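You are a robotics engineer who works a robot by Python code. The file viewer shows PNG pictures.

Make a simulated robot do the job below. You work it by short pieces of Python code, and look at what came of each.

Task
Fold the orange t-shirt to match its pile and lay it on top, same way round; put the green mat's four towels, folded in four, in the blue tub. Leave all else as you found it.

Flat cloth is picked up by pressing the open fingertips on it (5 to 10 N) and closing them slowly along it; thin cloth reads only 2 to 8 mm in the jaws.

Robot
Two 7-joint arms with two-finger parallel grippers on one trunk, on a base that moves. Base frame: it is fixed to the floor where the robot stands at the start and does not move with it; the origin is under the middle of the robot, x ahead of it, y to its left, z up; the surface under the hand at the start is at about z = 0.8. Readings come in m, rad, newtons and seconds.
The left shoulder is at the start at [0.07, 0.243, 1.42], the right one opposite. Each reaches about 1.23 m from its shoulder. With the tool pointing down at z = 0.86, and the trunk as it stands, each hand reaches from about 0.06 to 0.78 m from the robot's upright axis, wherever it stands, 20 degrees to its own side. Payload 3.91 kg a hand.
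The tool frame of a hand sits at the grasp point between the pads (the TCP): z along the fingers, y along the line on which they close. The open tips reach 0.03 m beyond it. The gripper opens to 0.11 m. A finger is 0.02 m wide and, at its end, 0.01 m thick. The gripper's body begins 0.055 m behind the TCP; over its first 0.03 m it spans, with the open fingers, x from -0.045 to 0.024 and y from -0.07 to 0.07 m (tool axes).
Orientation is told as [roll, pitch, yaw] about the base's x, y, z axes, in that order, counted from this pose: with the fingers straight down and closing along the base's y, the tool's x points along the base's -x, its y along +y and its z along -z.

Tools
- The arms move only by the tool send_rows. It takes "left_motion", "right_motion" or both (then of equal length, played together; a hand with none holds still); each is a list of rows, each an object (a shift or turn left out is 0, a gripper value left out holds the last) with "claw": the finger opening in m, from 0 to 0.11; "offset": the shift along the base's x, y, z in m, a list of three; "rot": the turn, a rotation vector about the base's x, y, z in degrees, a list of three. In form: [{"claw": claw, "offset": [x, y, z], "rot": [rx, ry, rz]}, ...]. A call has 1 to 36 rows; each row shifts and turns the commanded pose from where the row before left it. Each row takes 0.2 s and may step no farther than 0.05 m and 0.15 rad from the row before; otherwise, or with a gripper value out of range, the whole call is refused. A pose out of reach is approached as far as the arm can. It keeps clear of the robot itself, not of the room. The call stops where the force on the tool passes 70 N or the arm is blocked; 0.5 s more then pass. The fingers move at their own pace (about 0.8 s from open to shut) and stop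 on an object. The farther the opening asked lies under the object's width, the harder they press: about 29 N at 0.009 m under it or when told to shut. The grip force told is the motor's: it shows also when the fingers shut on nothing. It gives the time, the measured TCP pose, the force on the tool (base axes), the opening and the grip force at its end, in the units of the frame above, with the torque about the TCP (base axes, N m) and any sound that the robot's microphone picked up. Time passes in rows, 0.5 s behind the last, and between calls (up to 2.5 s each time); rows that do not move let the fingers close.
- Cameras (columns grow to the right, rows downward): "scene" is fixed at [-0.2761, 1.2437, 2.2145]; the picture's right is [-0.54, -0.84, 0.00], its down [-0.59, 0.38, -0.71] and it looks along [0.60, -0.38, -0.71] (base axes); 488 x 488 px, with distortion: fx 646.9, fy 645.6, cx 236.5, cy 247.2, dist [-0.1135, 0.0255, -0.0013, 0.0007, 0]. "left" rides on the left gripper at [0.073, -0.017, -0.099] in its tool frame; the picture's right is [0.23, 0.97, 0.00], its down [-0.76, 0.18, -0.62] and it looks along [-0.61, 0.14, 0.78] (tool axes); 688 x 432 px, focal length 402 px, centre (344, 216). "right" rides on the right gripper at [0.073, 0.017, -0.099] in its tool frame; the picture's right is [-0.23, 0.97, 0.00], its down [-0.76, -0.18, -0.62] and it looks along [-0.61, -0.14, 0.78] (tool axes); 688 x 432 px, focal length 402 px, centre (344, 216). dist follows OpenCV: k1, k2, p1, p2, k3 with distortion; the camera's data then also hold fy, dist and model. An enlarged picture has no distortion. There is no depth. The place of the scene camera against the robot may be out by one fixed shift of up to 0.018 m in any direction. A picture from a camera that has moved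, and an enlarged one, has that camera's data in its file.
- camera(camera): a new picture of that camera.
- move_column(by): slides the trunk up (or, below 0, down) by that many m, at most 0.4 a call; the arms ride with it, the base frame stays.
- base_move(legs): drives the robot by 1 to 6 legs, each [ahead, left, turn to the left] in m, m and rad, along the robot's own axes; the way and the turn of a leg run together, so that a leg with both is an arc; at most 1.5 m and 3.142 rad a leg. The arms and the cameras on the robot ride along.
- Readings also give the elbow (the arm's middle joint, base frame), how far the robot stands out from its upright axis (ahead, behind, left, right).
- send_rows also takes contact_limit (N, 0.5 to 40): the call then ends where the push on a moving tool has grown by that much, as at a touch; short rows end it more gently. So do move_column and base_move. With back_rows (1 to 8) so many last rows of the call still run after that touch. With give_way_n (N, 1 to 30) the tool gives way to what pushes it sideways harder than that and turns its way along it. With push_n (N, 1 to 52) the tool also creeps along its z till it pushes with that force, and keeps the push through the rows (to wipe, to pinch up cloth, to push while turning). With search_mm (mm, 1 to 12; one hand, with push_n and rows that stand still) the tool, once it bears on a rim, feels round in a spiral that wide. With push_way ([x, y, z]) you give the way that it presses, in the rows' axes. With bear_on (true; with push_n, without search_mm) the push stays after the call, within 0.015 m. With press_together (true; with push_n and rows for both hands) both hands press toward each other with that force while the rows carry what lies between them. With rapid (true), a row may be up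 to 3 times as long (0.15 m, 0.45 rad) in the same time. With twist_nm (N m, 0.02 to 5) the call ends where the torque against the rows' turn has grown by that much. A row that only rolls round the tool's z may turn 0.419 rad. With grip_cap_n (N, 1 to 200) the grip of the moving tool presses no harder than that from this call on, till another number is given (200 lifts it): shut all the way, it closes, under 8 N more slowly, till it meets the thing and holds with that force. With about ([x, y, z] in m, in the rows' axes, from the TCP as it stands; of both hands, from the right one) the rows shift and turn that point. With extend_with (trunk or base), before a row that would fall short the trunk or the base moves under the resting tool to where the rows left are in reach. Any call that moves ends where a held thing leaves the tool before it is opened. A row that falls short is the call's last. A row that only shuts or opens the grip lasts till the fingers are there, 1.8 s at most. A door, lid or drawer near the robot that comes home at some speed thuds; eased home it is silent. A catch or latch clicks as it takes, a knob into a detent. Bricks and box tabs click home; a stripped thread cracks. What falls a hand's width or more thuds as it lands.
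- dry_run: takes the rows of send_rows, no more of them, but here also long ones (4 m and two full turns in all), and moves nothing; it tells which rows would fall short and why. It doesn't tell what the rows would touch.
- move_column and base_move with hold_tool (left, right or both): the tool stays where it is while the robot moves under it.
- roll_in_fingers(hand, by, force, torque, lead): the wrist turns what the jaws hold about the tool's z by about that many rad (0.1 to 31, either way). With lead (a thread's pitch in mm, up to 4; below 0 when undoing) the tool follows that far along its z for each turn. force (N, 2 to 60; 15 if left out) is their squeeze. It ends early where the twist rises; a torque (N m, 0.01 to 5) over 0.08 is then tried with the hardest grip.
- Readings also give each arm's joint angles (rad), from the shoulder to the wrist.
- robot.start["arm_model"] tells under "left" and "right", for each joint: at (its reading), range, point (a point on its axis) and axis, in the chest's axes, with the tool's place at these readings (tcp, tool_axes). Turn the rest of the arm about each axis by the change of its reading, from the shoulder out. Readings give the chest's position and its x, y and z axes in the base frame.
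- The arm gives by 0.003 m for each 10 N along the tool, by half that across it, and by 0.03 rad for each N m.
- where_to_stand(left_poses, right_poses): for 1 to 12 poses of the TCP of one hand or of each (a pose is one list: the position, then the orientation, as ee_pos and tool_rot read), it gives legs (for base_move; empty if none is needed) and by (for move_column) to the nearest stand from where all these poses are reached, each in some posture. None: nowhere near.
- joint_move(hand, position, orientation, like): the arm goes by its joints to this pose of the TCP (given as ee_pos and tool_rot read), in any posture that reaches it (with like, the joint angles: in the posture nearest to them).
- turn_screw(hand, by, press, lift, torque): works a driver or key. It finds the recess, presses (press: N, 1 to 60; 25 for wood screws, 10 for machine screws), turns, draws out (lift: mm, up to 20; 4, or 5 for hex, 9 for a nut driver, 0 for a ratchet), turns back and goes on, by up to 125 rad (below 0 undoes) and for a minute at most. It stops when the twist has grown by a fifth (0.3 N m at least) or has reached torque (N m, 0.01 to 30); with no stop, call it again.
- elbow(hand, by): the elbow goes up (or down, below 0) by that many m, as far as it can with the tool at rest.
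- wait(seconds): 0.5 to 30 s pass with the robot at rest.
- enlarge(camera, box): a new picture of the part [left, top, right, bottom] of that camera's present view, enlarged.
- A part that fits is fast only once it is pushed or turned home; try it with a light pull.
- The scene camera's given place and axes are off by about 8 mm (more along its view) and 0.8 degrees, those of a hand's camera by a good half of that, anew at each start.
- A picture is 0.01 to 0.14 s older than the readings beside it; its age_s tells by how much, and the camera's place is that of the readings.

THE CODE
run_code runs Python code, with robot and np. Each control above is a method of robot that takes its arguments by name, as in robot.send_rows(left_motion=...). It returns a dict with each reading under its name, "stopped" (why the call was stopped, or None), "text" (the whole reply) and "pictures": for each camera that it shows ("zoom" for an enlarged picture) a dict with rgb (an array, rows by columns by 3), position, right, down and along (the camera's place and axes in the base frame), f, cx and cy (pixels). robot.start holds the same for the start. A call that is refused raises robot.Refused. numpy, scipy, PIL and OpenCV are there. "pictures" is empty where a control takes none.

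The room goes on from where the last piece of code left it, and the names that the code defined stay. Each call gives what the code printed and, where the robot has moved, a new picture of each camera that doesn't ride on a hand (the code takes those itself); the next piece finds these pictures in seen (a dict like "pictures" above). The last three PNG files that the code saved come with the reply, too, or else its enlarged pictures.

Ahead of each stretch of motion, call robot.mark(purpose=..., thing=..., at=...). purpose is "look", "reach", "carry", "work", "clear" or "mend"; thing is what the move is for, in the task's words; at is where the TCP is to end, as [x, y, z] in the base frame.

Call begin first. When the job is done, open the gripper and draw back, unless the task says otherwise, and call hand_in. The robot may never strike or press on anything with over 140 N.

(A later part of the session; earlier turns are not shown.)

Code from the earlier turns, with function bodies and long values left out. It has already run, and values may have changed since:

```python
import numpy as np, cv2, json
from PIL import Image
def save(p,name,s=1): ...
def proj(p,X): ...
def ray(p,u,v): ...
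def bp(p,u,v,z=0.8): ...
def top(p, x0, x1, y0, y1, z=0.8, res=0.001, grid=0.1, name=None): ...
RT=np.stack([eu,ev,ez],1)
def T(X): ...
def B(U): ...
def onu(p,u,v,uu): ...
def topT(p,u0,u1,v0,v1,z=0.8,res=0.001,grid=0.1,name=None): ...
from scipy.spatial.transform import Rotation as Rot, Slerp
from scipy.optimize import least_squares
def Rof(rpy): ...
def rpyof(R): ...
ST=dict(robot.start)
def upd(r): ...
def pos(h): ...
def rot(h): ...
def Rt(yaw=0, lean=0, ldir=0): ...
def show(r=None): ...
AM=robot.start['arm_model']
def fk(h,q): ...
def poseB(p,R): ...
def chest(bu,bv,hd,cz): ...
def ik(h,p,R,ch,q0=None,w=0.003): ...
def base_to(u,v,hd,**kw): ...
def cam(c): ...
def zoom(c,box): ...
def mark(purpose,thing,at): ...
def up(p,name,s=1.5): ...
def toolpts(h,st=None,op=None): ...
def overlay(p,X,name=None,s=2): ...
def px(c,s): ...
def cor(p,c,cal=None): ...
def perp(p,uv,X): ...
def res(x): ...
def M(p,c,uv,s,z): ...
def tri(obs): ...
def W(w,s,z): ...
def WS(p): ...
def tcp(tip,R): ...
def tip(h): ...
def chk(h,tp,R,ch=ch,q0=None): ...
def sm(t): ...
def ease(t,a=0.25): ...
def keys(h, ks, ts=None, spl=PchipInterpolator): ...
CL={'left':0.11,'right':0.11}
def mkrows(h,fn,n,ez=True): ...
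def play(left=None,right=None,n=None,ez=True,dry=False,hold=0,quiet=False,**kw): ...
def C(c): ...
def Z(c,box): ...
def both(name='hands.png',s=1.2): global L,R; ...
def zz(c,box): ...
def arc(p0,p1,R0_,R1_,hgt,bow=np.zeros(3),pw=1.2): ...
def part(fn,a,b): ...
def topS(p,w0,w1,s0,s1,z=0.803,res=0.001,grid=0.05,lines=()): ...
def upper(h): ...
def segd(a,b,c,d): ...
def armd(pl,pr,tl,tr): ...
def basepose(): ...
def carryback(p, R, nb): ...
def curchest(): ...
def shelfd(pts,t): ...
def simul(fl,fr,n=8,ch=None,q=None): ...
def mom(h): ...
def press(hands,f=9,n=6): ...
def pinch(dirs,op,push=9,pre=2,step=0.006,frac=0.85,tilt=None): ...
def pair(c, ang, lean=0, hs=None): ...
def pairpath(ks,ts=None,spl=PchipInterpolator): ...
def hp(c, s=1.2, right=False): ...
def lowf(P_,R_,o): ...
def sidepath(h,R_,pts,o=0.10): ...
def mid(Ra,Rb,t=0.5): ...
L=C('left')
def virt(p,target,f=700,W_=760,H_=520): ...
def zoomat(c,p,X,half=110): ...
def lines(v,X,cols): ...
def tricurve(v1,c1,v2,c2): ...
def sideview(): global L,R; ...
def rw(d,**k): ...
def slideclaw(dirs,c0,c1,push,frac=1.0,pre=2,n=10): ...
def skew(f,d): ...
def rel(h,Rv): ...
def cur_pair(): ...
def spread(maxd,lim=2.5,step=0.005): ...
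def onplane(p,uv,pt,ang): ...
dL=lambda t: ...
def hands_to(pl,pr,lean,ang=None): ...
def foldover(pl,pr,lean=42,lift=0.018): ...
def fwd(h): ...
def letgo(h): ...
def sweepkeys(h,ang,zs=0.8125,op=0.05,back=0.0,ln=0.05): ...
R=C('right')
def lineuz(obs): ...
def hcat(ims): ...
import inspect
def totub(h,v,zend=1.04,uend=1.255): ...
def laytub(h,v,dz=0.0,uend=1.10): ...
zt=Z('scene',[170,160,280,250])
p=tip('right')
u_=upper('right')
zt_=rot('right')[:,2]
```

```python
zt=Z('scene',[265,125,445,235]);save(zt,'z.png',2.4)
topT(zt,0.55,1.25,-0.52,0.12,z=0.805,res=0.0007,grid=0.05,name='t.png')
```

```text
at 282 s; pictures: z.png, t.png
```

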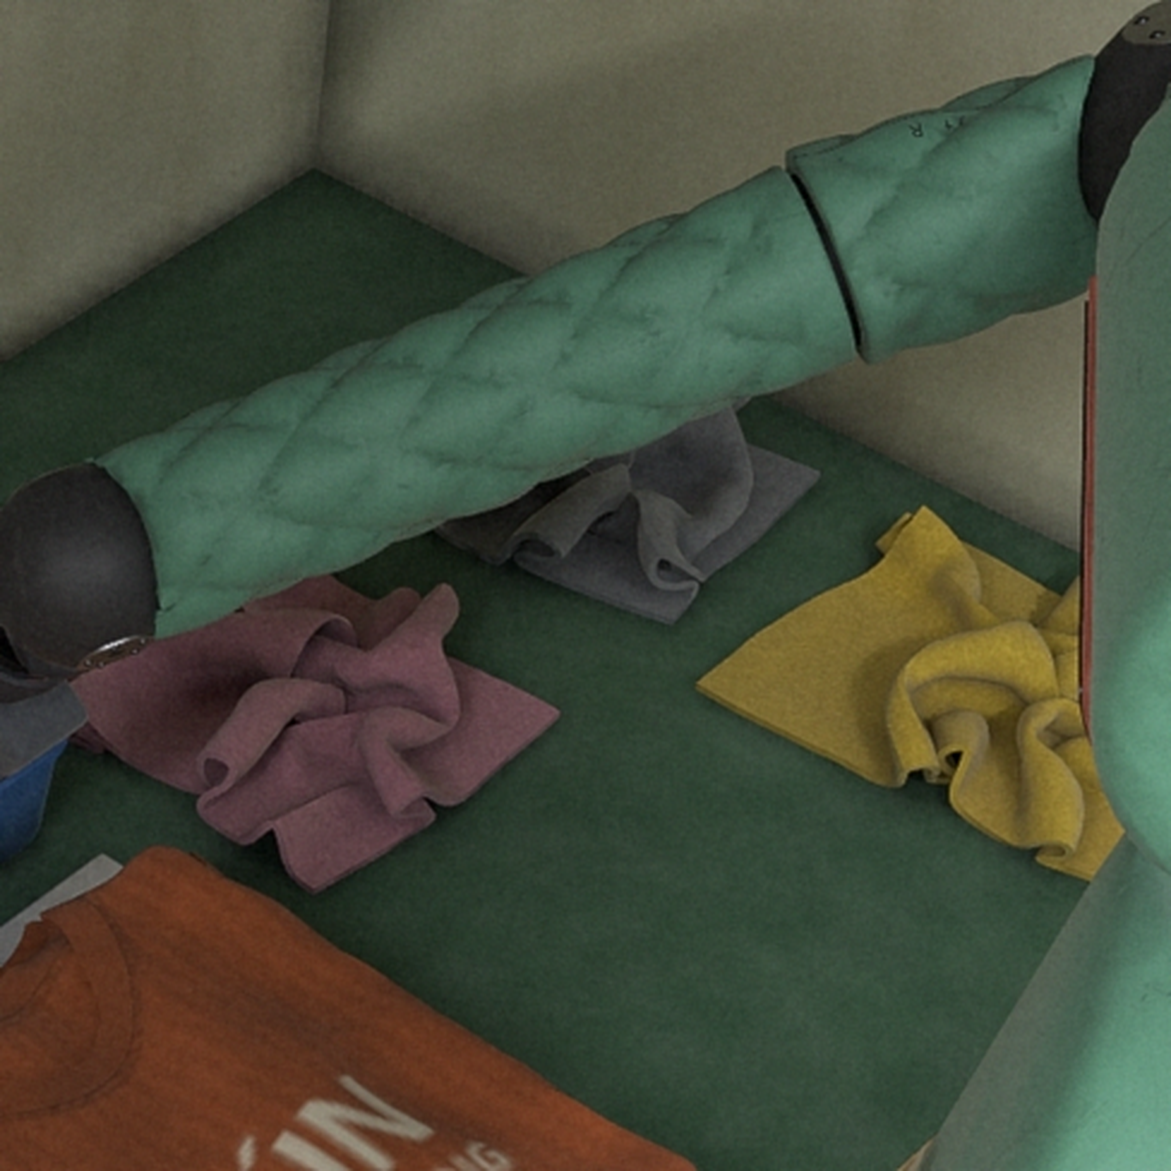

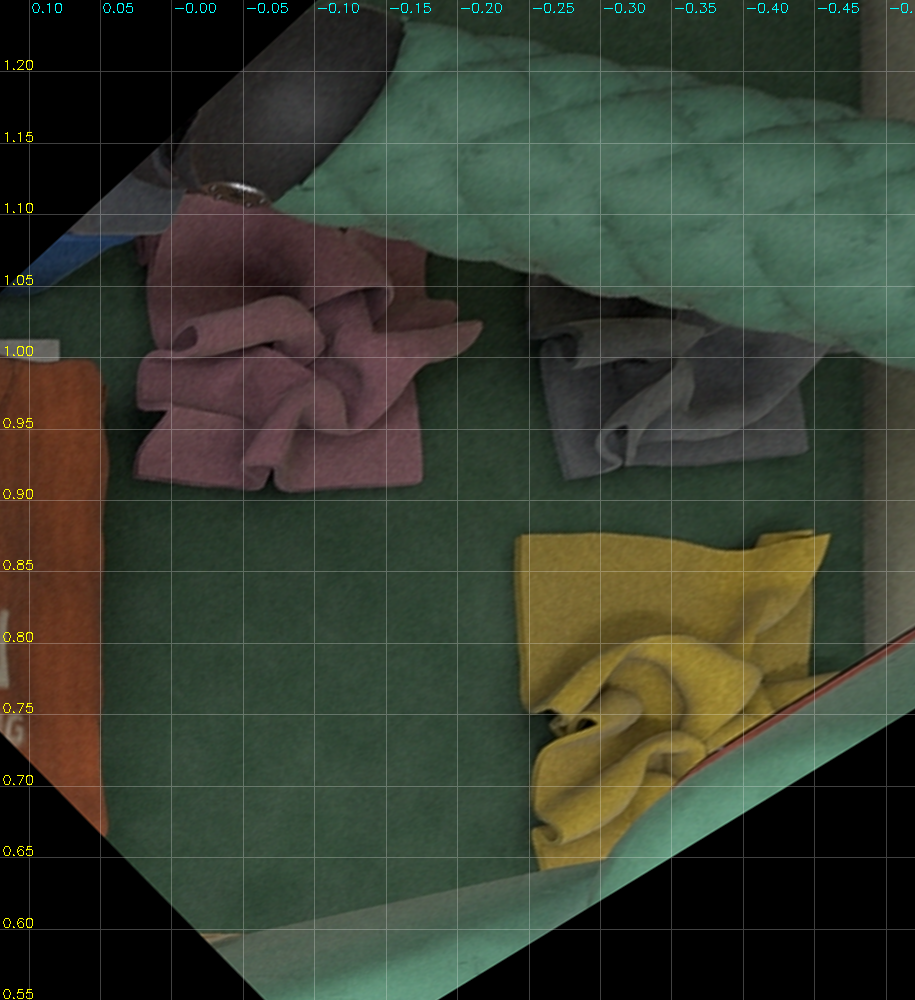

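```python
import linecache
print(foldover.__code__.co_filename, totub.__code__.co_filename, pinch.__code__.co_filename, pair.__code__.co_filename)
ks=[k for k in linecache.cache if k[:4]==foldover.__code__.co_filename[:4]];print(len(ks),ks[-40:])
```

```text
code76 code99 code32 code39
108 ['code68', 'code69', 'code70', 'code71', 'code72', 'code73', 'code74', 'code75', 'code76', 'code77', 'code78', 'code79', 'code80', 'code81', 'code82', 'code83', 'code84', 'code85', 'code86', 'code87', 'code88', 'code89', 'code90', 'code91', 'code92', 'code93', 'code94', 'code95', 'code96', 'code97', 'code98', 'code99', 'code100', 'code101', 'code102', 'code103', 'code104', 'code105', 'code106', 'code107']
at 282 s; pictures: none, as the robot has not moved
```

```python
def carryfwd(p,R,nb):
    u,v,h=basepose();Q=Rot.from_euler('z',nb[2]-h,degrees=True).as_matrix()
    return Q@(np.array(p)-[u,v,0])+[nb[0],nb[1],0],Q@R
for nb in[(0.23,0.42,-14),(0.22,0.44,-20)]:
    print(nb);ch=chest(*nb,1.42);q={h:np.array(ST[h+'_joint angles']) for h in('left','right')}
    pl,Rl=carryfwd(tip('left'),rot('left'),nb);pr,Rr=carryfwd(tip('right'),rot('right'),nb);print(pl.round(2),pr.round(2))
    gl,gr=pair((0.925,-0.075,0.805),0,-2,0.08)
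    fl=lambda t:(pl+(gl[0]-pl)*t,mid(Rl,gl[1],t),0);fr=lambda t:(pr+(gr[0]-pr)*t,mid(Rr,gr[1],t),0)
    q=simul(fl,fr,3,ch,q)
    ul,ur=pairpath([((0.925,-0.075,0.805),0,-2,0.08),((0.89,-0.075,0.95),0,-12,0.10),((0.85,-0.05,1.13),0,-30,0.115),((0.85,0.05,1.28),0,-45,0.12),((0.88,0.35,1.30),0,-50,0.12),((0.95,0.62,1.2),0,-45,0.12),((0.72,0.62,0.98),0,-5,0.12),((0.92,0.62,0.82),0,42,0.12)])
    q=simul(ul,ur,7,ch,q)
```

```text
(0.23, 0.42, -14)
[1.03 0.59 0.97] [ 0.92 -0.18  0.92]
0.00 l e0.000 q[ 1.1  1.  -1.4  1.8  1.3 -1.4 -1.4] elb[0.75 0.99 1.29] shelf0.17 rwall1.07 r e0.000 q[ 1.2  1.1 -1.7  1.8  0.6 -0.9 -0.3] elb[ 0.39 -0.34  1.3 ] shelf0.35 rwall0.14 d0.76
0.33 l e0.000 q[ 1.1  0.7 -1.5  1.7  1.2 -1.4 -0.9] elb[0.81 0.85 1.22] shelf0.23 rwall0.88 r e0.000 q[ 1.2  1.  -1.7  1.7  0.9 -0.9 -0.6] elb[ 0.42 -0.33  1.3 ] shelf0.34 rwall0.15 d0.56
0.67 l e0.000 q[ 1.   0.4 -1.5  1.5  1.1 -1.4 -0.5] elb[0.83 0.68 1.16] shelf0.28 rwall0.68 r e0.000 q[ 1.2  0.9 -1.7  1.5  1.2 -0.9 -0.9] elb[ 0.46 -0.31  1.28] shelf0.35 rwall0.17 d0.36
1.00 l e0.000 q[ 1.  -0.  -1.5  1.1  1.  -1.4 -0.2] elb[0.79 0.48 1.13] shelf0.33 rwall0.49 r e0.000 q[ 1.2  0.8 -1.7  1.4  1.3 -1.1 -1.2] elb[ 0.5  -0.28  1.26] shelf0.35 rwall0.20 d0.16
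0.00 l e0.000 q[ 1.  -0.  -1.5  1.1  1.  -1.4 -0.2] elb[0.79 0.48 1.13] shelf0.33 rwall0.49 r e0.000 q[ 1.2  0.8 -1.7  1.4  1.4 -1.1 -1.2] elb[ 0.5  -0.28  1.26] shelf0.35 rwall0.20 d0.16
0.14 l e0.000 q[ 1.1  0.1 -1.5  1.5  0.9 -1.6  0. ] elb[0.83 0.53 1.18] shelf0.27 rwall0.51 r e0.000 q[ 1.3  1.1 -1.7  1.7  1.3 -1.1 -1.1] elb[ 0.4  -0.34  1.33] shelf0.27 rwall0.14 d0.20
0.29 l e0.000 q[ 1.3  0.1 -1.5  1.8  0.8 -1.9  0.2] elb[0.87 0.55 1.26] shelf0.18 rwall0.55 r e0.000 q[ 1.4  1.3 -1.5  2.   1.2 -1.  -1. ] elb[ 0.29 -0.37  1.39] shelf0.26 rwall0.11 d0.23
0.43 l e0.000 q[ 1.5  0.3 -1.5  2.1  0.8 -2.   0.3] elb[0.9  0.63 1.39] shelf0.10 rwall0.66 r e0.000 q[ 1.5  1.3 -1.4  2.3  1.  -1.1 -0.7] elb[ 0.3  -0.37  1.41] shelf0.19 rwall0.11 d0.24
0.57 l e0.012 q[ 1.5  0.9 -1.4  2.5  0.8 -1.8  0.1] elb[0.79 0.96 1.4 ] shelf0.16 rwall0.95 r e0.000 q[ 1.5  0.7 -1.4  2.3  0.7 -1.5 -0.2] elb[ 0.58 -0.25  1.39] shelf0.16 rwall0.23 d0.23
0.71 l e0.000 q[ 1.4  1.6 -1.6  2.4  0.7 -1.1 -0.3] elb[0.52 1.15 1.42] shelf0.16 rwall1.12 r e0.000 q[ 1.4  0.1 -1.6  1.9  0.6 -1.6 -0. ] elb[0.75 0.   1.34] shelf0.16 rwall0.49 d0.24
0.86 l e0.000 q[ 1.2  1.6 -1.8  2.5  1.  -1.2 -0.3] elb[0.51 1.16 1.4 ] shelf0.35 rwall1.12 r e0.000 q[ 1.1  0.2 -1.6  2.   1.  -1.7  0. ] elb[ 0.69 -0.    1.18] shelf0.35 rwall0.48 d0.24
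1.00 l e0.000 q[ 1.   1.  -1.6  1.4  1.8 -1.6 -1. ] elb[0.73 0.99 1.25] shelf0.27 rwall1.12 r e0.000 q[ 1.  -0.2 -1.4  0.7  1.4 -1.9 -0.8] elb[0.69 0.2  1.13] shelf0.35 rwall0.65 d0.24
(0.22, 0.44, -20)
[1.04 0.52 0.97] [ 0.84 -0.23  0.92]
0.00 l e0.000 q[ 1.1  1.  -1.4  1.8  1.3 -1.4 -1.4] elb[0.79 0.95 1.29] shelf0.16 rwall1.01 r e0.000 q[ 1.2  1.1 -1.7  1.8  0.6 -0.9 -0.3] elb[ 0.3  -0.33  1.3 ] shelf0.39 rwall0.15 d0.76
0.33 l e0.000 q[ 1.1  0.7 -1.5  1.7  1.2 -1.4 -0.9] elb[0.84 0.82 1.23] shelf0.22 rwall0.84 r e0.000 q[ 1.2  1.  -1.7  1.6  0.9 -0.9 -0.6] elb[ 0.36 -0.32  1.29] shelf0.37 rwall0.17 d0.56
0.67 l e0.000 q[ 1.   0.4 -1.5  1.5  1.1 -1.4 -0.5] elb[0.85 0.66 1.17] shelf0.26 rwall0.66 r e0.000 q[ 1.2  0.8 -1.7  1.5  1.2 -1.  -1. ] elb[ 0.42 -0.29  1.27] shelf0.36 rwall0.19 d0.36
1.00 l e0.000 q[ 1.   0.1 -1.4  1.1  1.  -1.4 -0.2] elb[0.8  0.48 1.14] shelf0.32 rwall0.49 r e0.000 q[ 1.2  0.7 -1.7  1.3  1.4 -1.1 -1.3] elb[ 0.48 -0.25  1.25] shelf0.36 rwall0.24 d0.16
0.00 l e0.000 q[ 1.   0.1 -1.4  1.1  1.  -1.4 -0.2] elb[0.8  0.48 1.14] shelf0.32 rwall0.49 r e0.000 q[ 1.2  0.7 -1.7  1.3  1.4 -1.1 -1.3] elb[ 0.48 -0.25  1.25] shelf0.36 rwall0.24 d0.16
0.14 l e0.000 q[ 1.1  0.2 -1.4  1.5  0.9 -1.6  0.1] elb[0.84 0.53 1.18] shelf0.25 rwall0.51 r e0.000 q[ 1.3  0.9 -1.6  1.6  1.3 -1.1 -1.2] elb[ 0.39 -0.31  1.32] shelf0.27 rwall0.17 d0.20
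0.29 l e0.000 q[ 1.3  0.2 -1.4  1.8  0.8 -1.9  0.2] elb[0.88 0.54 1.27] shelf0.17 rwall0.55 r e0.000 q[ 1.4  1.1 -1.5  1.9  1.2 -1.  -1. ] elb[ 0.28 -0.35  1.37] shelf0.26 rwall0.14 d0.23
0.43 l e0.000 q[ 1.5  0.4 -1.5  2.1  0.8 -2.   0.3] elb[0.91 0.62 1.4 ] shelf0.09 rwall0.66 r e0.000 q[ 1.5  1.1 -1.4  2.2  1.  -1.  -0.8] elb[ 0.28 -0.35  1.4 ] shelf0.19 rwall0.13 d0.24
0.57 l e0.019 q[ 1.5  1.  -1.5  2.5  0.8 -1.8  0.1] elb[0.81 0.95 1.41] shelf0.16 rwall0.94 r e0.000 q[ 1.5  0.6 -1.4  2.3  0.7 -1.4 -0.3] elb[ 0.54 -0.24  1.38] shelf0.16 rwall0.25 d0.23
0.71 l e0.000 q[ 1.4  1.7 -1.6  2.4  0.7 -1.1 -0.3] elb[0.53 1.16 1.42] shelf0.16 rwall1.13 r e0.000 q[ 1.4  0.1 -1.5  1.9  0.6 -1.5 -0.1] elb[0.71 0.01 1.33] shelf0.16 rwall0.49 d0.24
0.86 l e0.000 q[ 1.2  1.7 -1.8  2.5  1.  -1.1 -0.3] elb[0.53 1.16 1.42] shelf0.35 rwall1.13 r e0.000 q[ 1.1  0.1 -1.6  2.   1.  -1.6 -0. ] elb[0.65 0.   1.18] shelf0.35 rwall0.49 d0.24
1.00 l e0.000 q[ 1.   1.1 -1.7  1.4  1.9 -1.5 -1. ] elb[0.75 1.   1.27] shelf0.25 rwall1.13 r e0.000 q[ 1.  -0.3 -1.4  0.6  1.4 -1.9 -0.9] elb[0.66 0.25 1.15] shelf0.35 rwall0.67 d0.24
at 282 s; pictures: none, as the robot has not moved
```

```python
print(np.round(AM['left']['range'],2).tolist());print(np.round(AM['right']['range'],2).tolist())
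def ikel(h,p,R,ch,q0,ze):
    c,Rc=ch;pl=Rc.T@(np.array(p)-c);Rl=Rc.T@R
    rg=np.array(AM[h]['range']);lo,hi=rg[:,0]+0.03,rg[:,1]-0.03
    def f(q):
        a,b,pts=fk(h,q);return np.r_[a-pl,0.2*Rot.from_matrix(b@Rl.T).as_rotvec(),0.1*((pts[3]@Rc.T+c)[2]-ze),0.001*(q-q0)]
    return least_squares(f,np.clip(q0,lo+1e-3,hi-1e-3),bounds=(lo,hi)).x
nb=(0.20,0.44,-19);ch=chest(*nb,1.42)
pl,Rl=carryfwd(tip('left'),rot('left'),nb);pr,Rr=carryfwd(tip('right'),rot('right'),nb);print(pl.round(2),pr.round(2))
q={'left':ikel('left',tcp(pl,Rl),Rl,ch,np.array(ST['left_joint angles']),1.17),'right':ikel('right',tcp(pr,Rr),Rr,ch,np.array(ST['right_joint angles']),1.15)}
fl=lambda t:(pl+(gl[0]-pl)*t,mid(Rl,gl[1],t),0);fr=lambda t:(pr+(gr[0]-pr)*t,mid(Rr,gr[1],t),0)
q=simul(fl,fr,3,ch,q)
ul,ur=pairpath([((0.925,-0.075,0.805),0,-2,0.08),((0.90,-0.075,0.95),-3,-12,0.10),((0.88,-0.07,1.13),-8,-32,0.115),((0.88,-0.04,1.28),-10,-50,0.12),((0.92,0.35,1.29),-5,-55,0.12),((0.95,0.62,1.2),0,-45,0.12),((0.72,0.62,0.98),0,-5,0.12),((0.92,0.62,0.82),0,42,0.12)])
q=simul(ul,ur,7,ch,q)
```

```text
[[-1.15, 2.97], [-0.4, 2.57], [-2.57, 2.57], [0.03, 2.51], [-2.86, 2.86], [-2.01, 2.01], [-3.0, 3.0]]
[[-1.15, 2.97], [-0.4, 2.57], [-2.57, 2.57], [0.03, 2.51], [-2.86, 2.86], [-2.01, 2.01], [-3.0, 3.0]]
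[1.02 0.54 0.97] [ 0.83 -0.22  0.92]
0.00 l e0.000 q[ 0.7  0.9 -0.9  1.8  1.1 -1.6 -1.5] elb[0.72 0.94 1.17] shelf0.19 rwall1.02 r e0.000 q[ 0.6  1.  -0.9  1.8  0.5 -1.1 -0.7] elb[ 0.24 -0.28  1.15] shelf0.40 rwall0.20 d0.76
0.33 l e0.000 q[ 0.7  0.6 -0.9  1.7  0.9 -1.7 -1. ] elb[0.75 0.8  1.1 ] shelf0.25 rwall0.85 r e0.000 q[ 0.7  0.9 -0.9  1.6  0.7 -1.2 -0.9] elb[ 0.29 -0.27  1.14] shelf0.37 rwall0.22 d0.56
0.67 l e0.000 q[ 0.8  0.3 -1.   1.4  0.7 -1.7 -0.7] elb[0.74 0.64 1.05] shelf0.31 rwall0.67 r e0.000 q[ 0.7  0.7 -1.   1.4  0.9 -1.3 -1.2] elb[ 0.36 -0.24  1.13] shelf0.36 rwall0.25 d0.36
1.00 l e0.000 q[ 0.8 -0.  -1.   1.   0.6 -1.5 -0.4] elb[0.71 0.46 1.06] shelf0.37 rwall0.49 r e0.000 q[ 0.8  0.6 -1.   1.2  1.  -1.4 -1.4] elb[ 0.43 -0.2   1.12] shelf0.37 rwall0.29 d0.16
0.00 l e0.000 q[ 0.8 -0.  -1.   1.   0.6 -1.5 -0.4] elb[0.71 0.46 1.06] shelf0.37 rwall0.49 r e0.000 q[ 0.8  0.6 -1.   1.2  1.  -1.4 -1.4] elb[ 0.43 -0.2   1.12] shelf0.37 rwall0.29 d0.16
0.14 l e0.000 q[ 0.8  0.1 -1.   1.4  0.5 -1.7 -0.3] elb[0.74 0.5  1.08] shelf0.26 rwall0.51 r e0.000 q[ 0.8  0.8 -0.9  1.6  1.  -1.4 -1.3] elb[ 0.36 -0.26  1.16] shelf0.26 rwall0.22 d0.20
0.29 l e0.000 q[ 1.   0.1 -1.1  1.7  0.4 -1.9 -0.3] elb[0.79 0.53 1.13] shelf0.22 rwall0.53 r e0.000 q[ 0.8  1.  -0.8  1.9  1.  -1.3 -1.1] elb[ 0.28 -0.31  1.21] shelf0.25 rwall0.18 d0.23
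0.43 l e0.000 q[ 1.1  0.2 -1.1  1.9  0.3 -2.  -0.3] elb[0.83 0.55 1.21] shelf0.15 rwall0.57 r e0.000 q[ 0.8  1.  -0.6  2.1  0.8 -1.3 -0.9] elb[ 0.27 -0.32  1.24] shelf0.18 rwall0.17 d0.24
0.57 l e0.000 q[ 0.9  1.  -0.9  2.4  0.5 -1.8 -0.3] elb[0.75 0.95 1.24] shelf0.12 rwall0.96 r e0.000 q[ 1.   0.4 -1.   2.2  0.4 -1.7 -0.6] elb[ 0.54 -0.14  1.16] shelf0.14 rwall0.35 d0.24
0.71 l e0.000 q[ 0.8  1.6 -1.   2.4  0.7 -1.1 -0.2] elb[0.53 1.15 1.44] shelf0.16 rwall1.13 r e0.000 q[ 1.  -0.  -1.2  1.8  0.3 -1.7 -0.5] elb[0.64 0.08 1.14] shelf0.16 rwall0.56 d0.24
0.86 l e0.000 q[ 0.6  1.6 -1.3  2.4  1.  -1.1 -0.3] elb[0.53 1.15 1.43] shelf0.35 rwall1.13 r e0.000 q[ 0.7  0.1 -1.3  2.   0.7 -2.  -0.4] elb[0.52 0.07 1.01] shelf0.35 rwall0.56 d0.24
1.00 l e0.000 q[ 0.7  1.  -1.2  1.4  1.7 -1.7 -1. ] elb[0.69 0.99 1.2 ] shelf0.31 rwall1.13 r e0.004 q[ 1.  -0.4 -1.5  0.5  1.5 -1.9 -1. ] elb[0.66 0.27 1.16] shelf0.34 rwall0.67 d0.24
at 282 s; pictures: none, as the robot has not moved
```

```python
mark('reach','pink towel',(0.86,-0.2,0.946))
r=base_to(0.20,0.44,-17)
both()
zt=Z('scene',[265,150,385,235]);
Image.fromarray(np.hstack([topT(p,0.84,1.18,-0.25,0.10,z=0.806,res=0.0005,grid=0.05) for p in(zt,R)])).save('t.png')
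```

```text
stopped: None  t 283.6
left pos [1.012  0.5685 0.9992] rpyT [ 1.000e-01 -1.000e-01 -1.392e+02] F [ 0.1 -0.1  0.2] open 0.058 grip 0.0 elbow [0.74 0.99 1.29] q [ 1.15  1.   -1.44  1.79  1.29 -1.39 -1.35]
right pos [ 0.8443 -0.1888  0.9475] rpyT [-35.9  -0.2  65.5] F [ 0.   0.6 -0.1] open 0.0393 grip 0.0 elbow [ 0.31 -0.33  1.31] q [ 1.17  1.08 -1.66  1.8   0.61 -0.88 -0.29]
base [0.202 0.443] -16.7 chest z 1.4211 out [0.84, 0.27, 0.77, 0.79]
at 284 s; pictures: scene, hands.png, t.png
```

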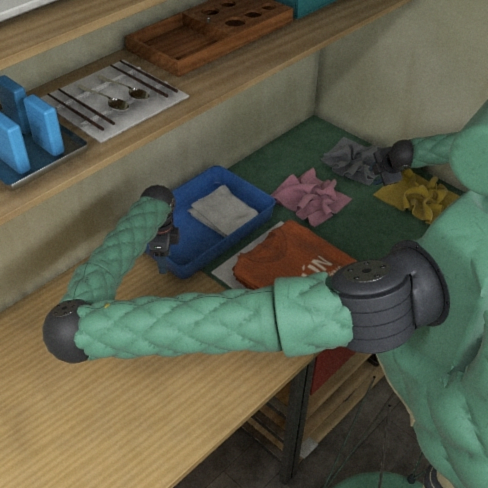

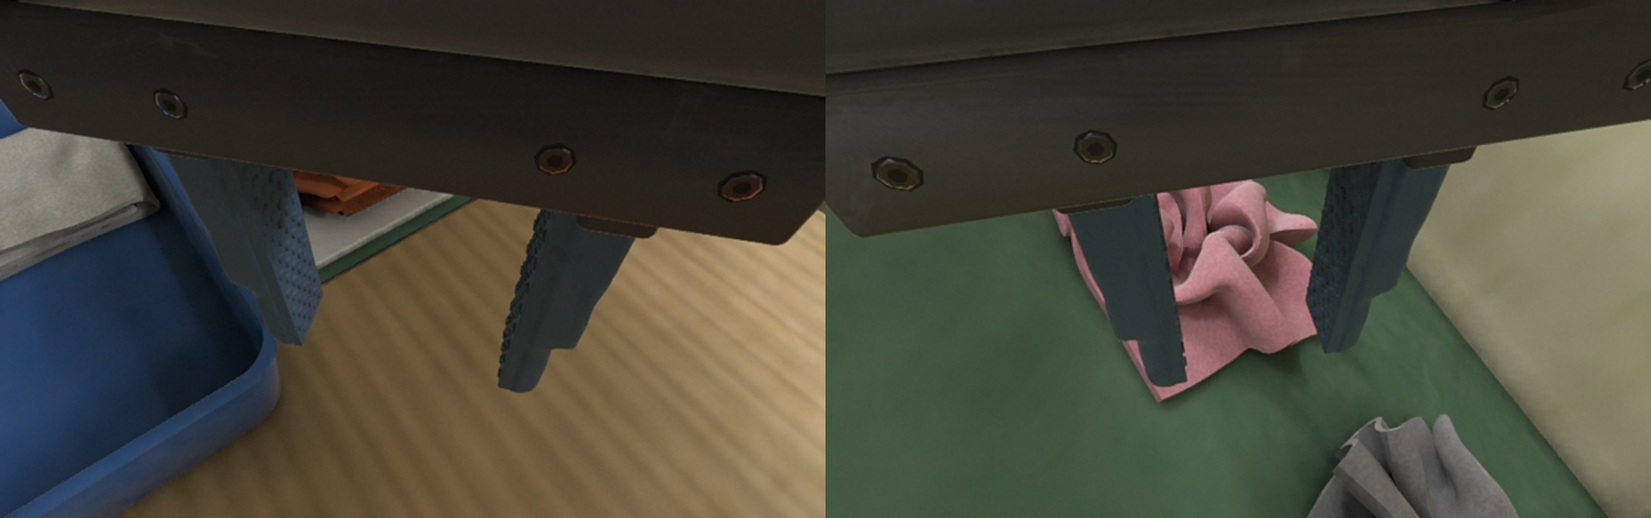

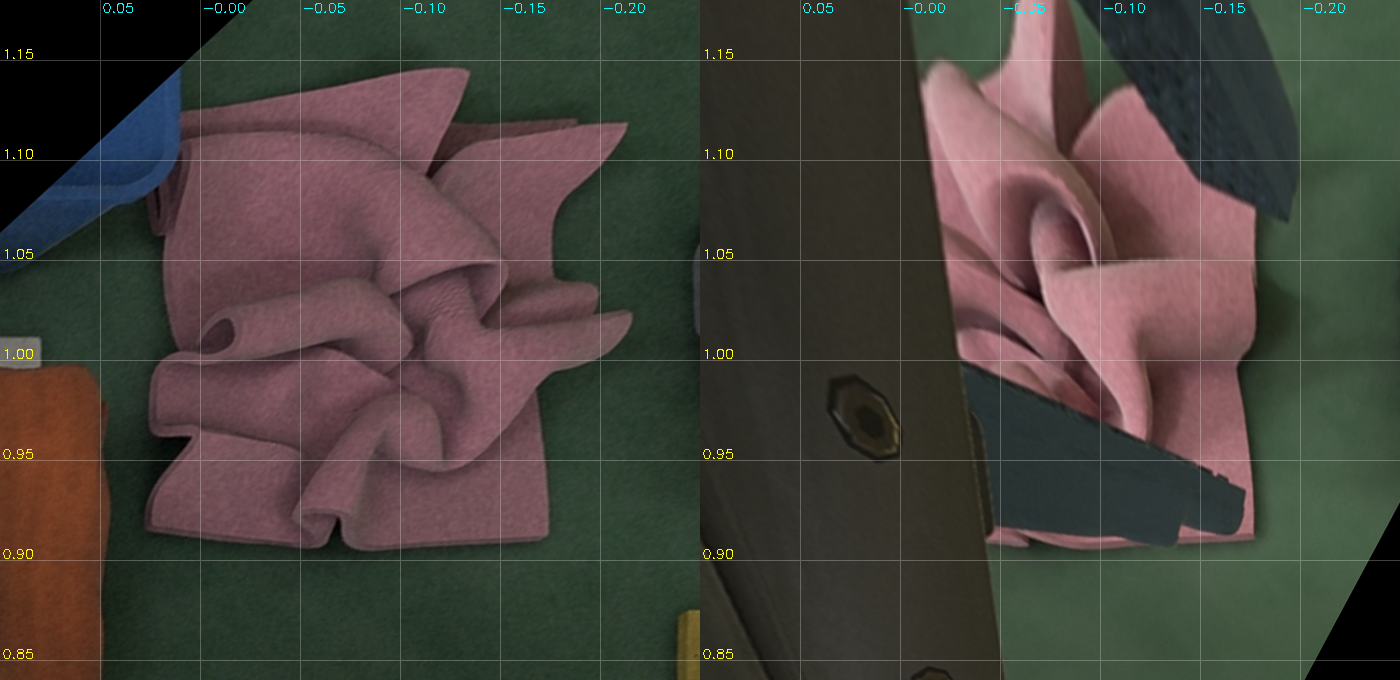

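```python
Zyel=Z('scene',[375,155,465,235]);Zgrey=Z('scene',[310,125,400,195])
def jplan(h,tp,R_,ze):
    ch=curchest();q0=np.array(ST[h+'_joint angles']);q1=ikel(h,tcp(tp,R_),R_,ch,q0,ze);c,Rc=ch
    for t in np.linspace(0,1,6):
        a,b,pts=fk(h,q0+(q1-q0)*t);pts=pts@Rc.T+c;a=Rc@a+c;b=Rc@b
        print(h,(a+0.03*b[:,2]).round(3),'elb',pts[3].round(2),np.round(shelfd(pts,a),2))
    print(q1.round(2));return q1
def jmove(h,tp,R_,q1):
    Rb=RT@R_
    r=robot.joint_move(hand=h,position=[float(x) for x in B(tcp(tp,R_))],orientation=[float(x) for x in rpyof(Rb)],like=[float(x) for x in q1]);show(r);return r
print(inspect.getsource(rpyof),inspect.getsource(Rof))
print(ST['right_tool_rot'],rpyof(RT@rot('right')))
RPl,RPr=Rt(-90,-2,0),Rt(90,-2,0)
hr=np.array([0.922,-0.160,0.875]);hl=np.array([0.927,0.005,0.935])
qr=jplan('right',hr,RPr,1.15);ql=jplan('left',hl,RPl,1.09)
```

```text
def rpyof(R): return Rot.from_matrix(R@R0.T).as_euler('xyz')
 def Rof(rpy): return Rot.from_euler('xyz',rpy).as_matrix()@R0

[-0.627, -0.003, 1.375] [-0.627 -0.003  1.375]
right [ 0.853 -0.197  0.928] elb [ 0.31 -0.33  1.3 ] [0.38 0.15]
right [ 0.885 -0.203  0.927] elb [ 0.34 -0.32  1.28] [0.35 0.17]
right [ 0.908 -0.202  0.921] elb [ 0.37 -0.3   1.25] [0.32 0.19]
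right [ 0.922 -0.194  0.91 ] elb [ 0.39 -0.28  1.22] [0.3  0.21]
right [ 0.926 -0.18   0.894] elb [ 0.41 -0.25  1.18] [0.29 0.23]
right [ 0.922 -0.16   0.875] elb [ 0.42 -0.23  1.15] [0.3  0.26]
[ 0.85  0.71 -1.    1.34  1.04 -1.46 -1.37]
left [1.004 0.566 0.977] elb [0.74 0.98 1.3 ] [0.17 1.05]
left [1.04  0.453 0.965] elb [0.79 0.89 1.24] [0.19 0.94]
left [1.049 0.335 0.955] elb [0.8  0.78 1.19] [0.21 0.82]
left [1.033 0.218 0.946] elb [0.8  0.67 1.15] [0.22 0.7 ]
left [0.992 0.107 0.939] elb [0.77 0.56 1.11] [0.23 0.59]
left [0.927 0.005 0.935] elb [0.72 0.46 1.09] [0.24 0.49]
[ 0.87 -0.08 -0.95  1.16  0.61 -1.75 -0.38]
at 284 s; pictures: 429_zoom.png, 430_zoom.png
```

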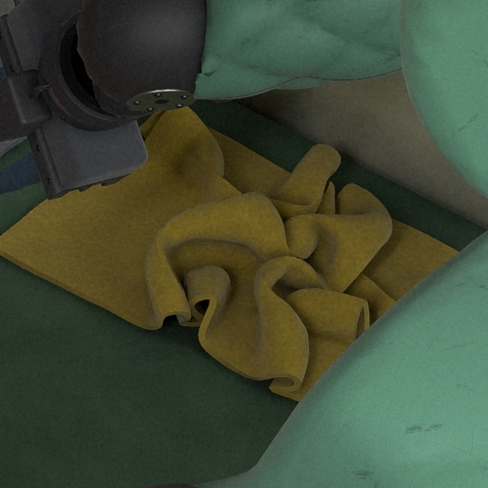

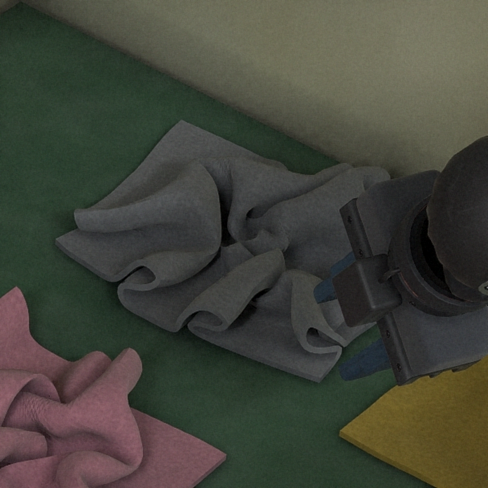

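```python
mark('reach','pink towel',tcp(hr,RPr))
jmove('right',hr,RPr,qr)
mark('reach','pink towel',tcp(hl,RPl))
jmove('left',hl,RPl,ql)
both()
Image.fromarray(np.hstack([topT(L,0.86,1.02,-0.08,0.08,z=0.806,res=0.0003,grid=0.02),topT(R,0.86,1.02,-0.23,-0.07,z=0.806,res=0.0003,grid=0.02)])).save('t.png')
```

```text
stopped: None  t 286.2
left pos [1.0113 0.5678 0.9998] rpyT [ 1.000e-01  0.000e+00 -1.393e+02] F [ 0.6 -0.1  0.4] open 0.058 grip 0.0 elbow [0.74 0.99 1.3 ] q [ 1.15  1.01 -1.44  1.79  1.29 -1.39 -1.35]
right pos [ 0.9207 -0.1602  0.9048] rpyT [-1.8  0.1 89.9] F [-0.1  0.1 -0.1] open 0.0393 grip 0.0 elbow [ 0.41 -0.23  1.15] q [ 0.83  0.73 -0.98  1.37  1.03 -1.47 -1.36]
base [0.202 0.443] -16.7 chest z 1.4213 out [0.93, 0.27, 0.77, 0.68]
stopped: None  t 291.5
left pos [0.9261 0.0053 0.9649] rpyT [  2.1   0.1 -89.8] F [ 0.3 -0.3  0.2] open 0.058 grip 0.0 elbow [0.72 0.47 1.09] q [ 0.86 -0.07 -0.94  1.21  0.6  -1.77 -0.36]
right pos [ 0.9206 -0.1615  0.9043] rpyT [-1.8  0.  89.9] F [ 0.1  0.3 -0.1] open 0.0393 grip 0.1 elbow [ 0.41 -0.23  1.15] q [ 0.84  0.73 -0.98  1.38  1.03 -1.48 -1.35]
base [0.202 0.443] -16.7 chest z 1.421 out [0.93, 0.27, 0.31, 0.68]
at 292 s; pictures: scene, hands.png, t.png
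```

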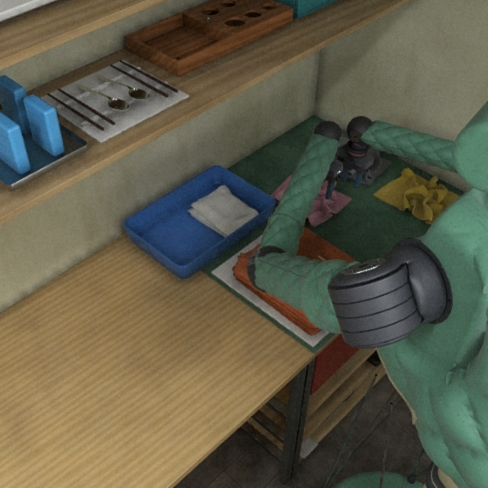

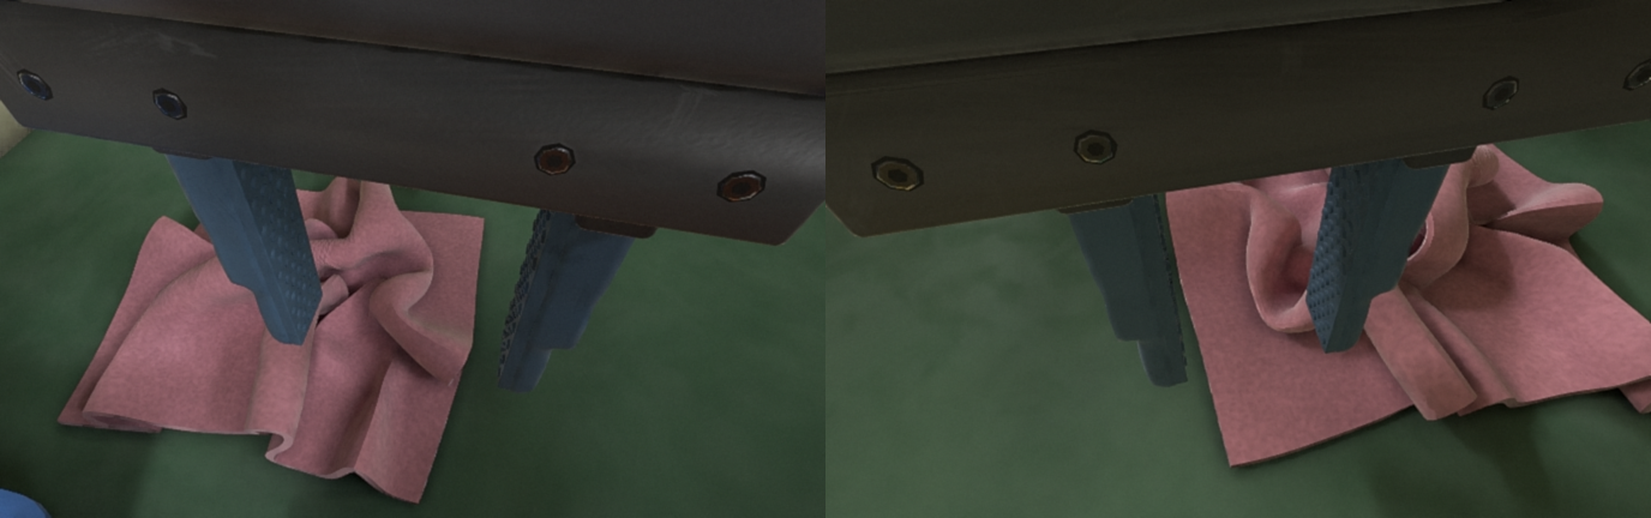

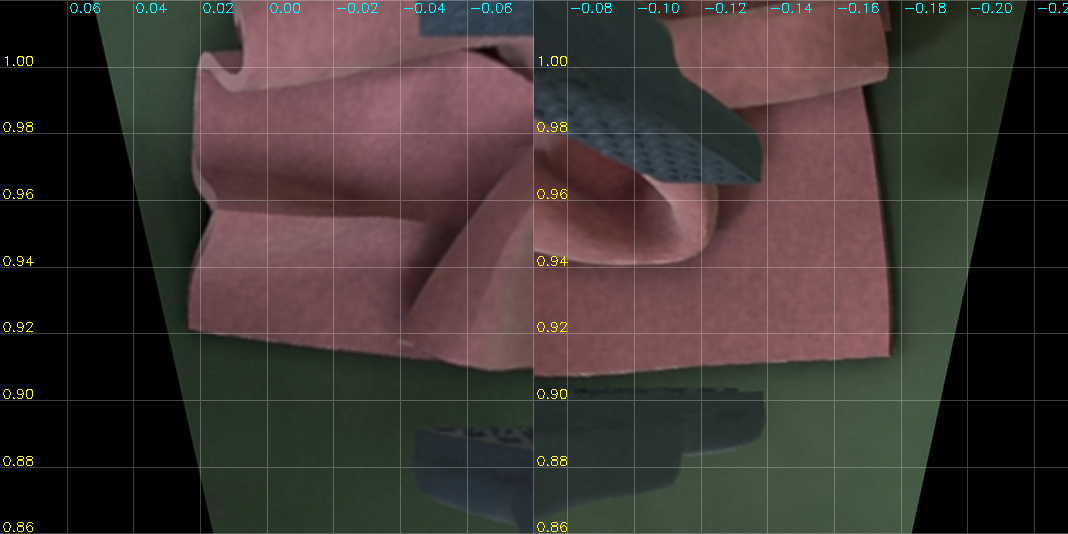

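```python
RPl,RPr=Rt(-93,-3,-3),Rt(90,-3,0)
CL['left']=0.058;CL['right']=0.039
gl=np.array([0.9225,0.005,0.810]);gr=np.array([0.924,-0.160,0.810])
mark('reach','pink towel',tcp(gl,RPl))
play(keys('left',[(gl+[0,0,0.04],RPl,0.04),(gl,RPl,0.04)],ts=[0.6,1]),keys('right',[(gr+[0,0,0.025],RPr,0.04),(gr,RPr,0.04)],ts=[0.6,1]),n=7,quiet=True)
both()
Image.fromarray(np.hstack([zz('left',[204,20,524,220]),zz('right',[164,20,484,220])])).save('z.png')
show()
```

```text
left pos [0.921  0.0037 0.8428] rpyT [  3.5  -0.3 -93.1] F [ 0.8 -1.4  7. ] open 0.0401 grip 0.5 elbow [0.69 0.47 1.06] q [ 0.79 -0.08 -1.    1.05  0.55 -1.56 -0.45]
right pos [ 0.923  -0.1582  0.8401] rpyT [-3.1 -0.2 89.9] F [-0.3  0.4  0.2] open 0.0393 grip 0.1 elbow [ 0.41 -0.21  1.13] q [ 0.79  0.68 -1.    1.29  0.99 -1.37 -1.38]
base [0.202 0.443] -16.7 chest z 1.421 out [0.93, 0.27, 0.31, 0.66]
at 294 s; pictures: scene, hands.png, z.png
```

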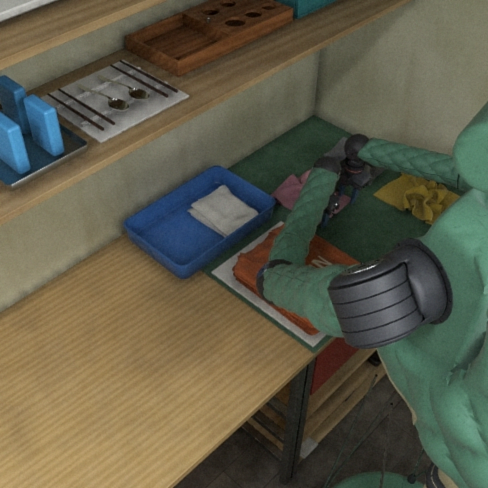

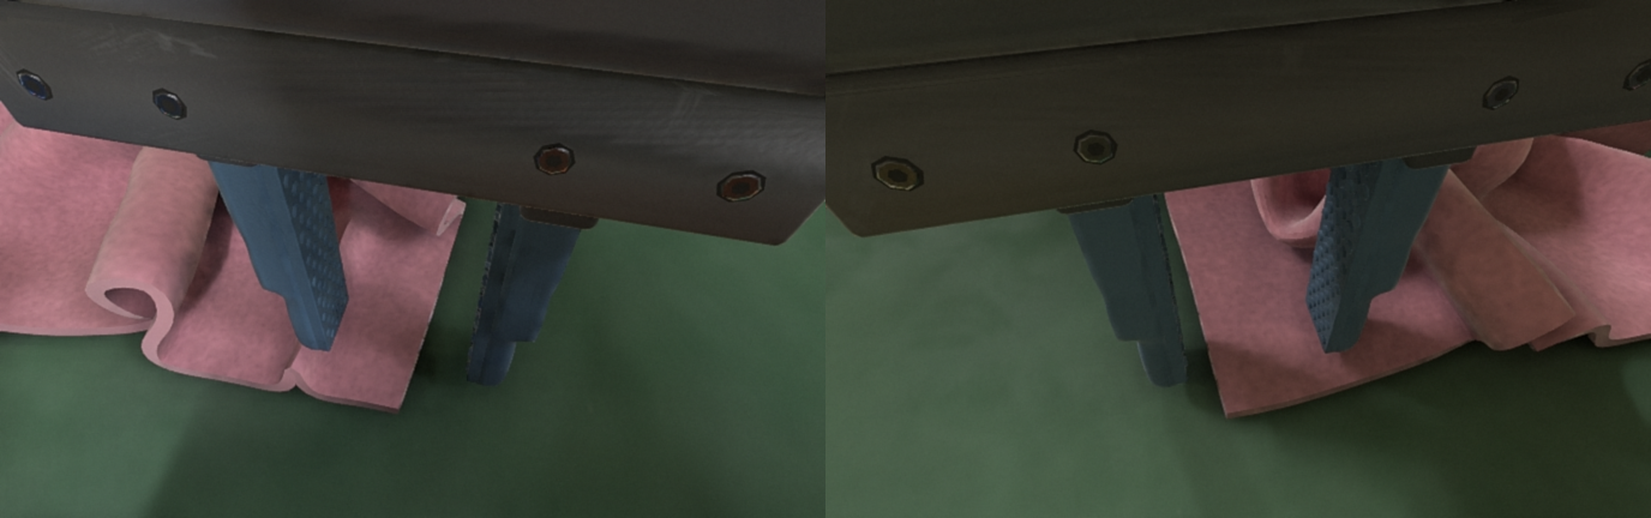

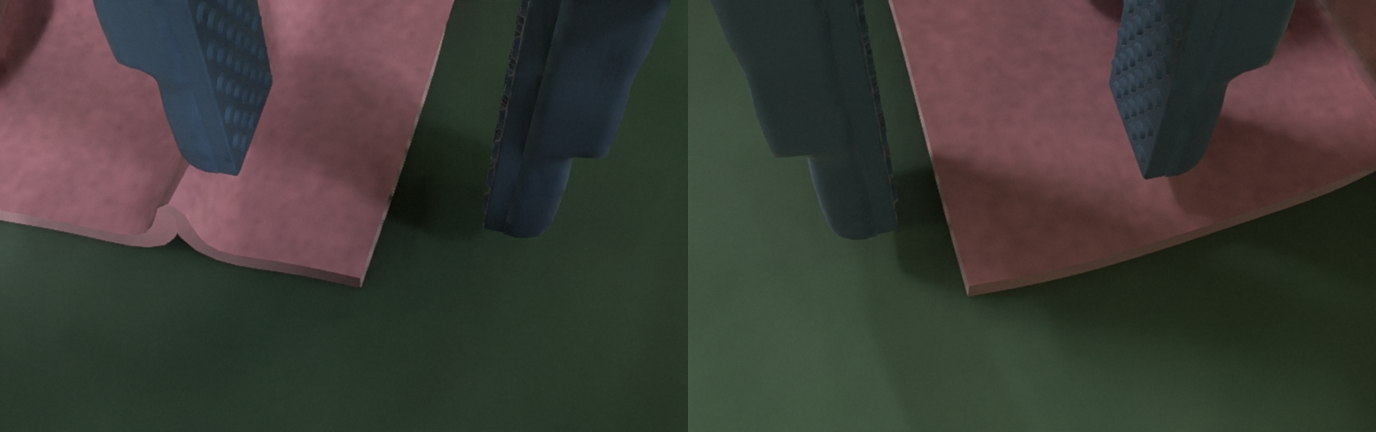

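```python
RPl=Rt(-93,-1.5,-3)
mark('reach','pink towel',(0.936,0.005,0.838))
play(keys('left',[([0.927,0.005,0.822],RPl,0.054),([0.936,0.005,0.819],RPl,0.058),([0.936,0.005,0.809],RPl,0.058)],ts=[0.35,0.7,1]),keys('right',[([0.9245,-0.1595,0.808],RPr,0.04)]),n=5,quiet=True)
mark('work','pink towel',(0.936,0.005,0.834))
press(['left','right'],6,4)
Image.fromarray(np.hstack([zz('left',[204,20,524,220]),zz('right',[164,20,484,220])])).save('z.png')
```

```text
left F tool [ 0.6  1.5 -4.6] centre of pressure (tool x,y) [0.0079 0.0123] tip [0.9355 0.0063 0.8075] y axis [ 1.   -0.05  0.02]
right F tool [-0.4  1.  -4. ] centre of pressure (tool x,y) [ 0.0028 -0.031 ] tip [ 0.9253 -0.1595  0.8017] y axis [-1.    0.   -0.06]
at 296 s; pictures: scene, z.png
```

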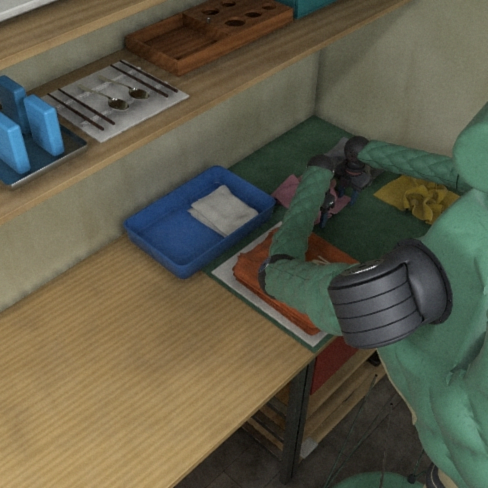

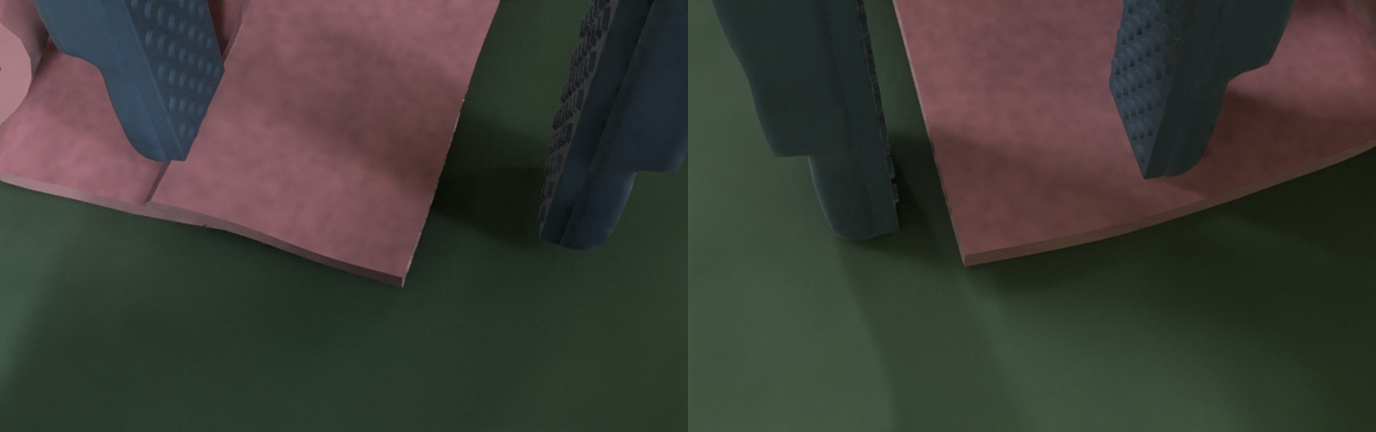

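```python
def pinch2(spec,push=7,pre=2,n=9,frac=0.9,tilt=None):
    rows={}
    for h,(d,op) in spec.items():
        cs=list(np.linspace(op,0.006,n+1)[1:])+[0.0]
        rr=[dict(offset=[0,0,0]) for _ in range(pre)];c0=op;prev=0
        if tilt and h in tilt: rr[0]['rot']=[float(a) for a in B(tilt[h])]
        for c in cs:
            rr.append(dict(claw=float(round(c,4)),offset=[float(a) for a in B([d[0]*prev,d[1]*prev,0])]))
            prev=frac*(c0-max(c,0.004))/2;c0=max(c,0.004)
        rr.append(dict(offset=[float(a) for a in B([d[0]*prev,d[1]*prev,0])]))
        rows[h+'_motion']=rr+[dict(offset=[0,0,0])];CL[h]=0.0
    r=robot.send_rows(push_n=push,**rows);show(r);return r
def jaws(name='z.png'): Image.fromarray(np.hstack([zz('left',[204,20,524,220]),zz('right',[164,20,484,220])])).save(name)
pinch2({'left':((1,-0.05),0.058),'right':((1,0),0.04)},push=7,pre=3,n=8,tilt={'left':(0,-4.5,0)})
jaws()
```

```text
stopped: None  t 299.4
left pos [0.9577 0.0032 0.8391] rpyT [  5.2   0.4 -93.2] F [-5.1 -0.6  7.2] open 0.0058 grip 21.7 elbow [0.7  0.45 1.08] q [ 0.83 -0.11 -1.    0.94  0.53 -1.51 -0.5 ]
right pos [ 0.9386 -0.1604  0.8322] rpyT [-2.9 -0.1 90.2] F [-5.4  0.7  6.4] open 0.0041 grip 28.8 elbow [ 0.43 -0.2   1.12] q [ 0.81  0.65 -1.    1.22  0.99 -1.36 -1.42]
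base [0.202 0.443] -16.7 chest z 1.421 out [0.94, 0.27, 0.31, 0.64]
at 299 s; pictures: scene, z.png
```

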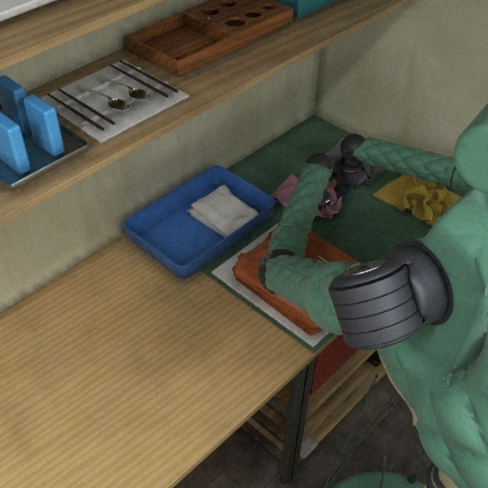

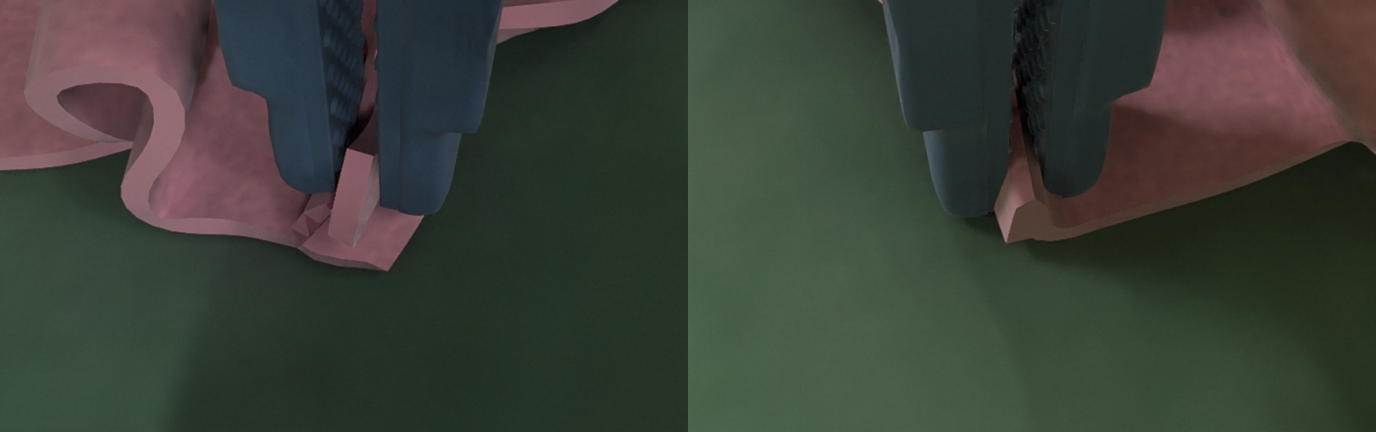

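```python
c0,a0,h0=cur_pair();print(c0,a0,h0)
pl,pr=tip('left'),tip('right')
mark('carry','pink towel',(0.87,-0.07,1.25))
play(keys('left',[(pl+[-0.006,0.001,0.025],None),((0.932,0.014,0.885),Rt(-93,-10,0))],ts=[0.35,1]),keys('right',[(pr+[-0.003,-0.001,0.03],None),((0.922,-0.172,0.90),Rt(89,-10,0))],ts=[0.35,1]),n=5)
both();jaws()
```

```text
[ 0.95027314 -0.0785687   0.80573196] -7.091755131435434 0.08241736029305344
5 rows
stopped: None  t 301.5
left pos [0.9283 0.0159 0.9109] rpyT [ 10.1   0.5 -93. ] F [ 0.1  0.2 -0.2] open 0.0056 grip 21.6 elbow [0.71 0.49 1.06] q [ 0.81 -0.03 -1.01  1.23  0.48 -1.65 -0.4 ]
right pos [ 0.9175 -0.1719  0.9269] rpyT [-9.9  0.  89.2] F [-0.1  0.1 -0.2] open 0.0043 grip 28.8 elbow [ 0.38 -0.24  1.15] q [ 0.79  0.78 -0.93  1.47  1.   -1.38 -1.32]
base [0.202 0.443] -16.7 chest z 1.421 out [0.92, 0.27, 0.31, 0.7]
at 302 s; pictures: scene, hands.png, z.png
```

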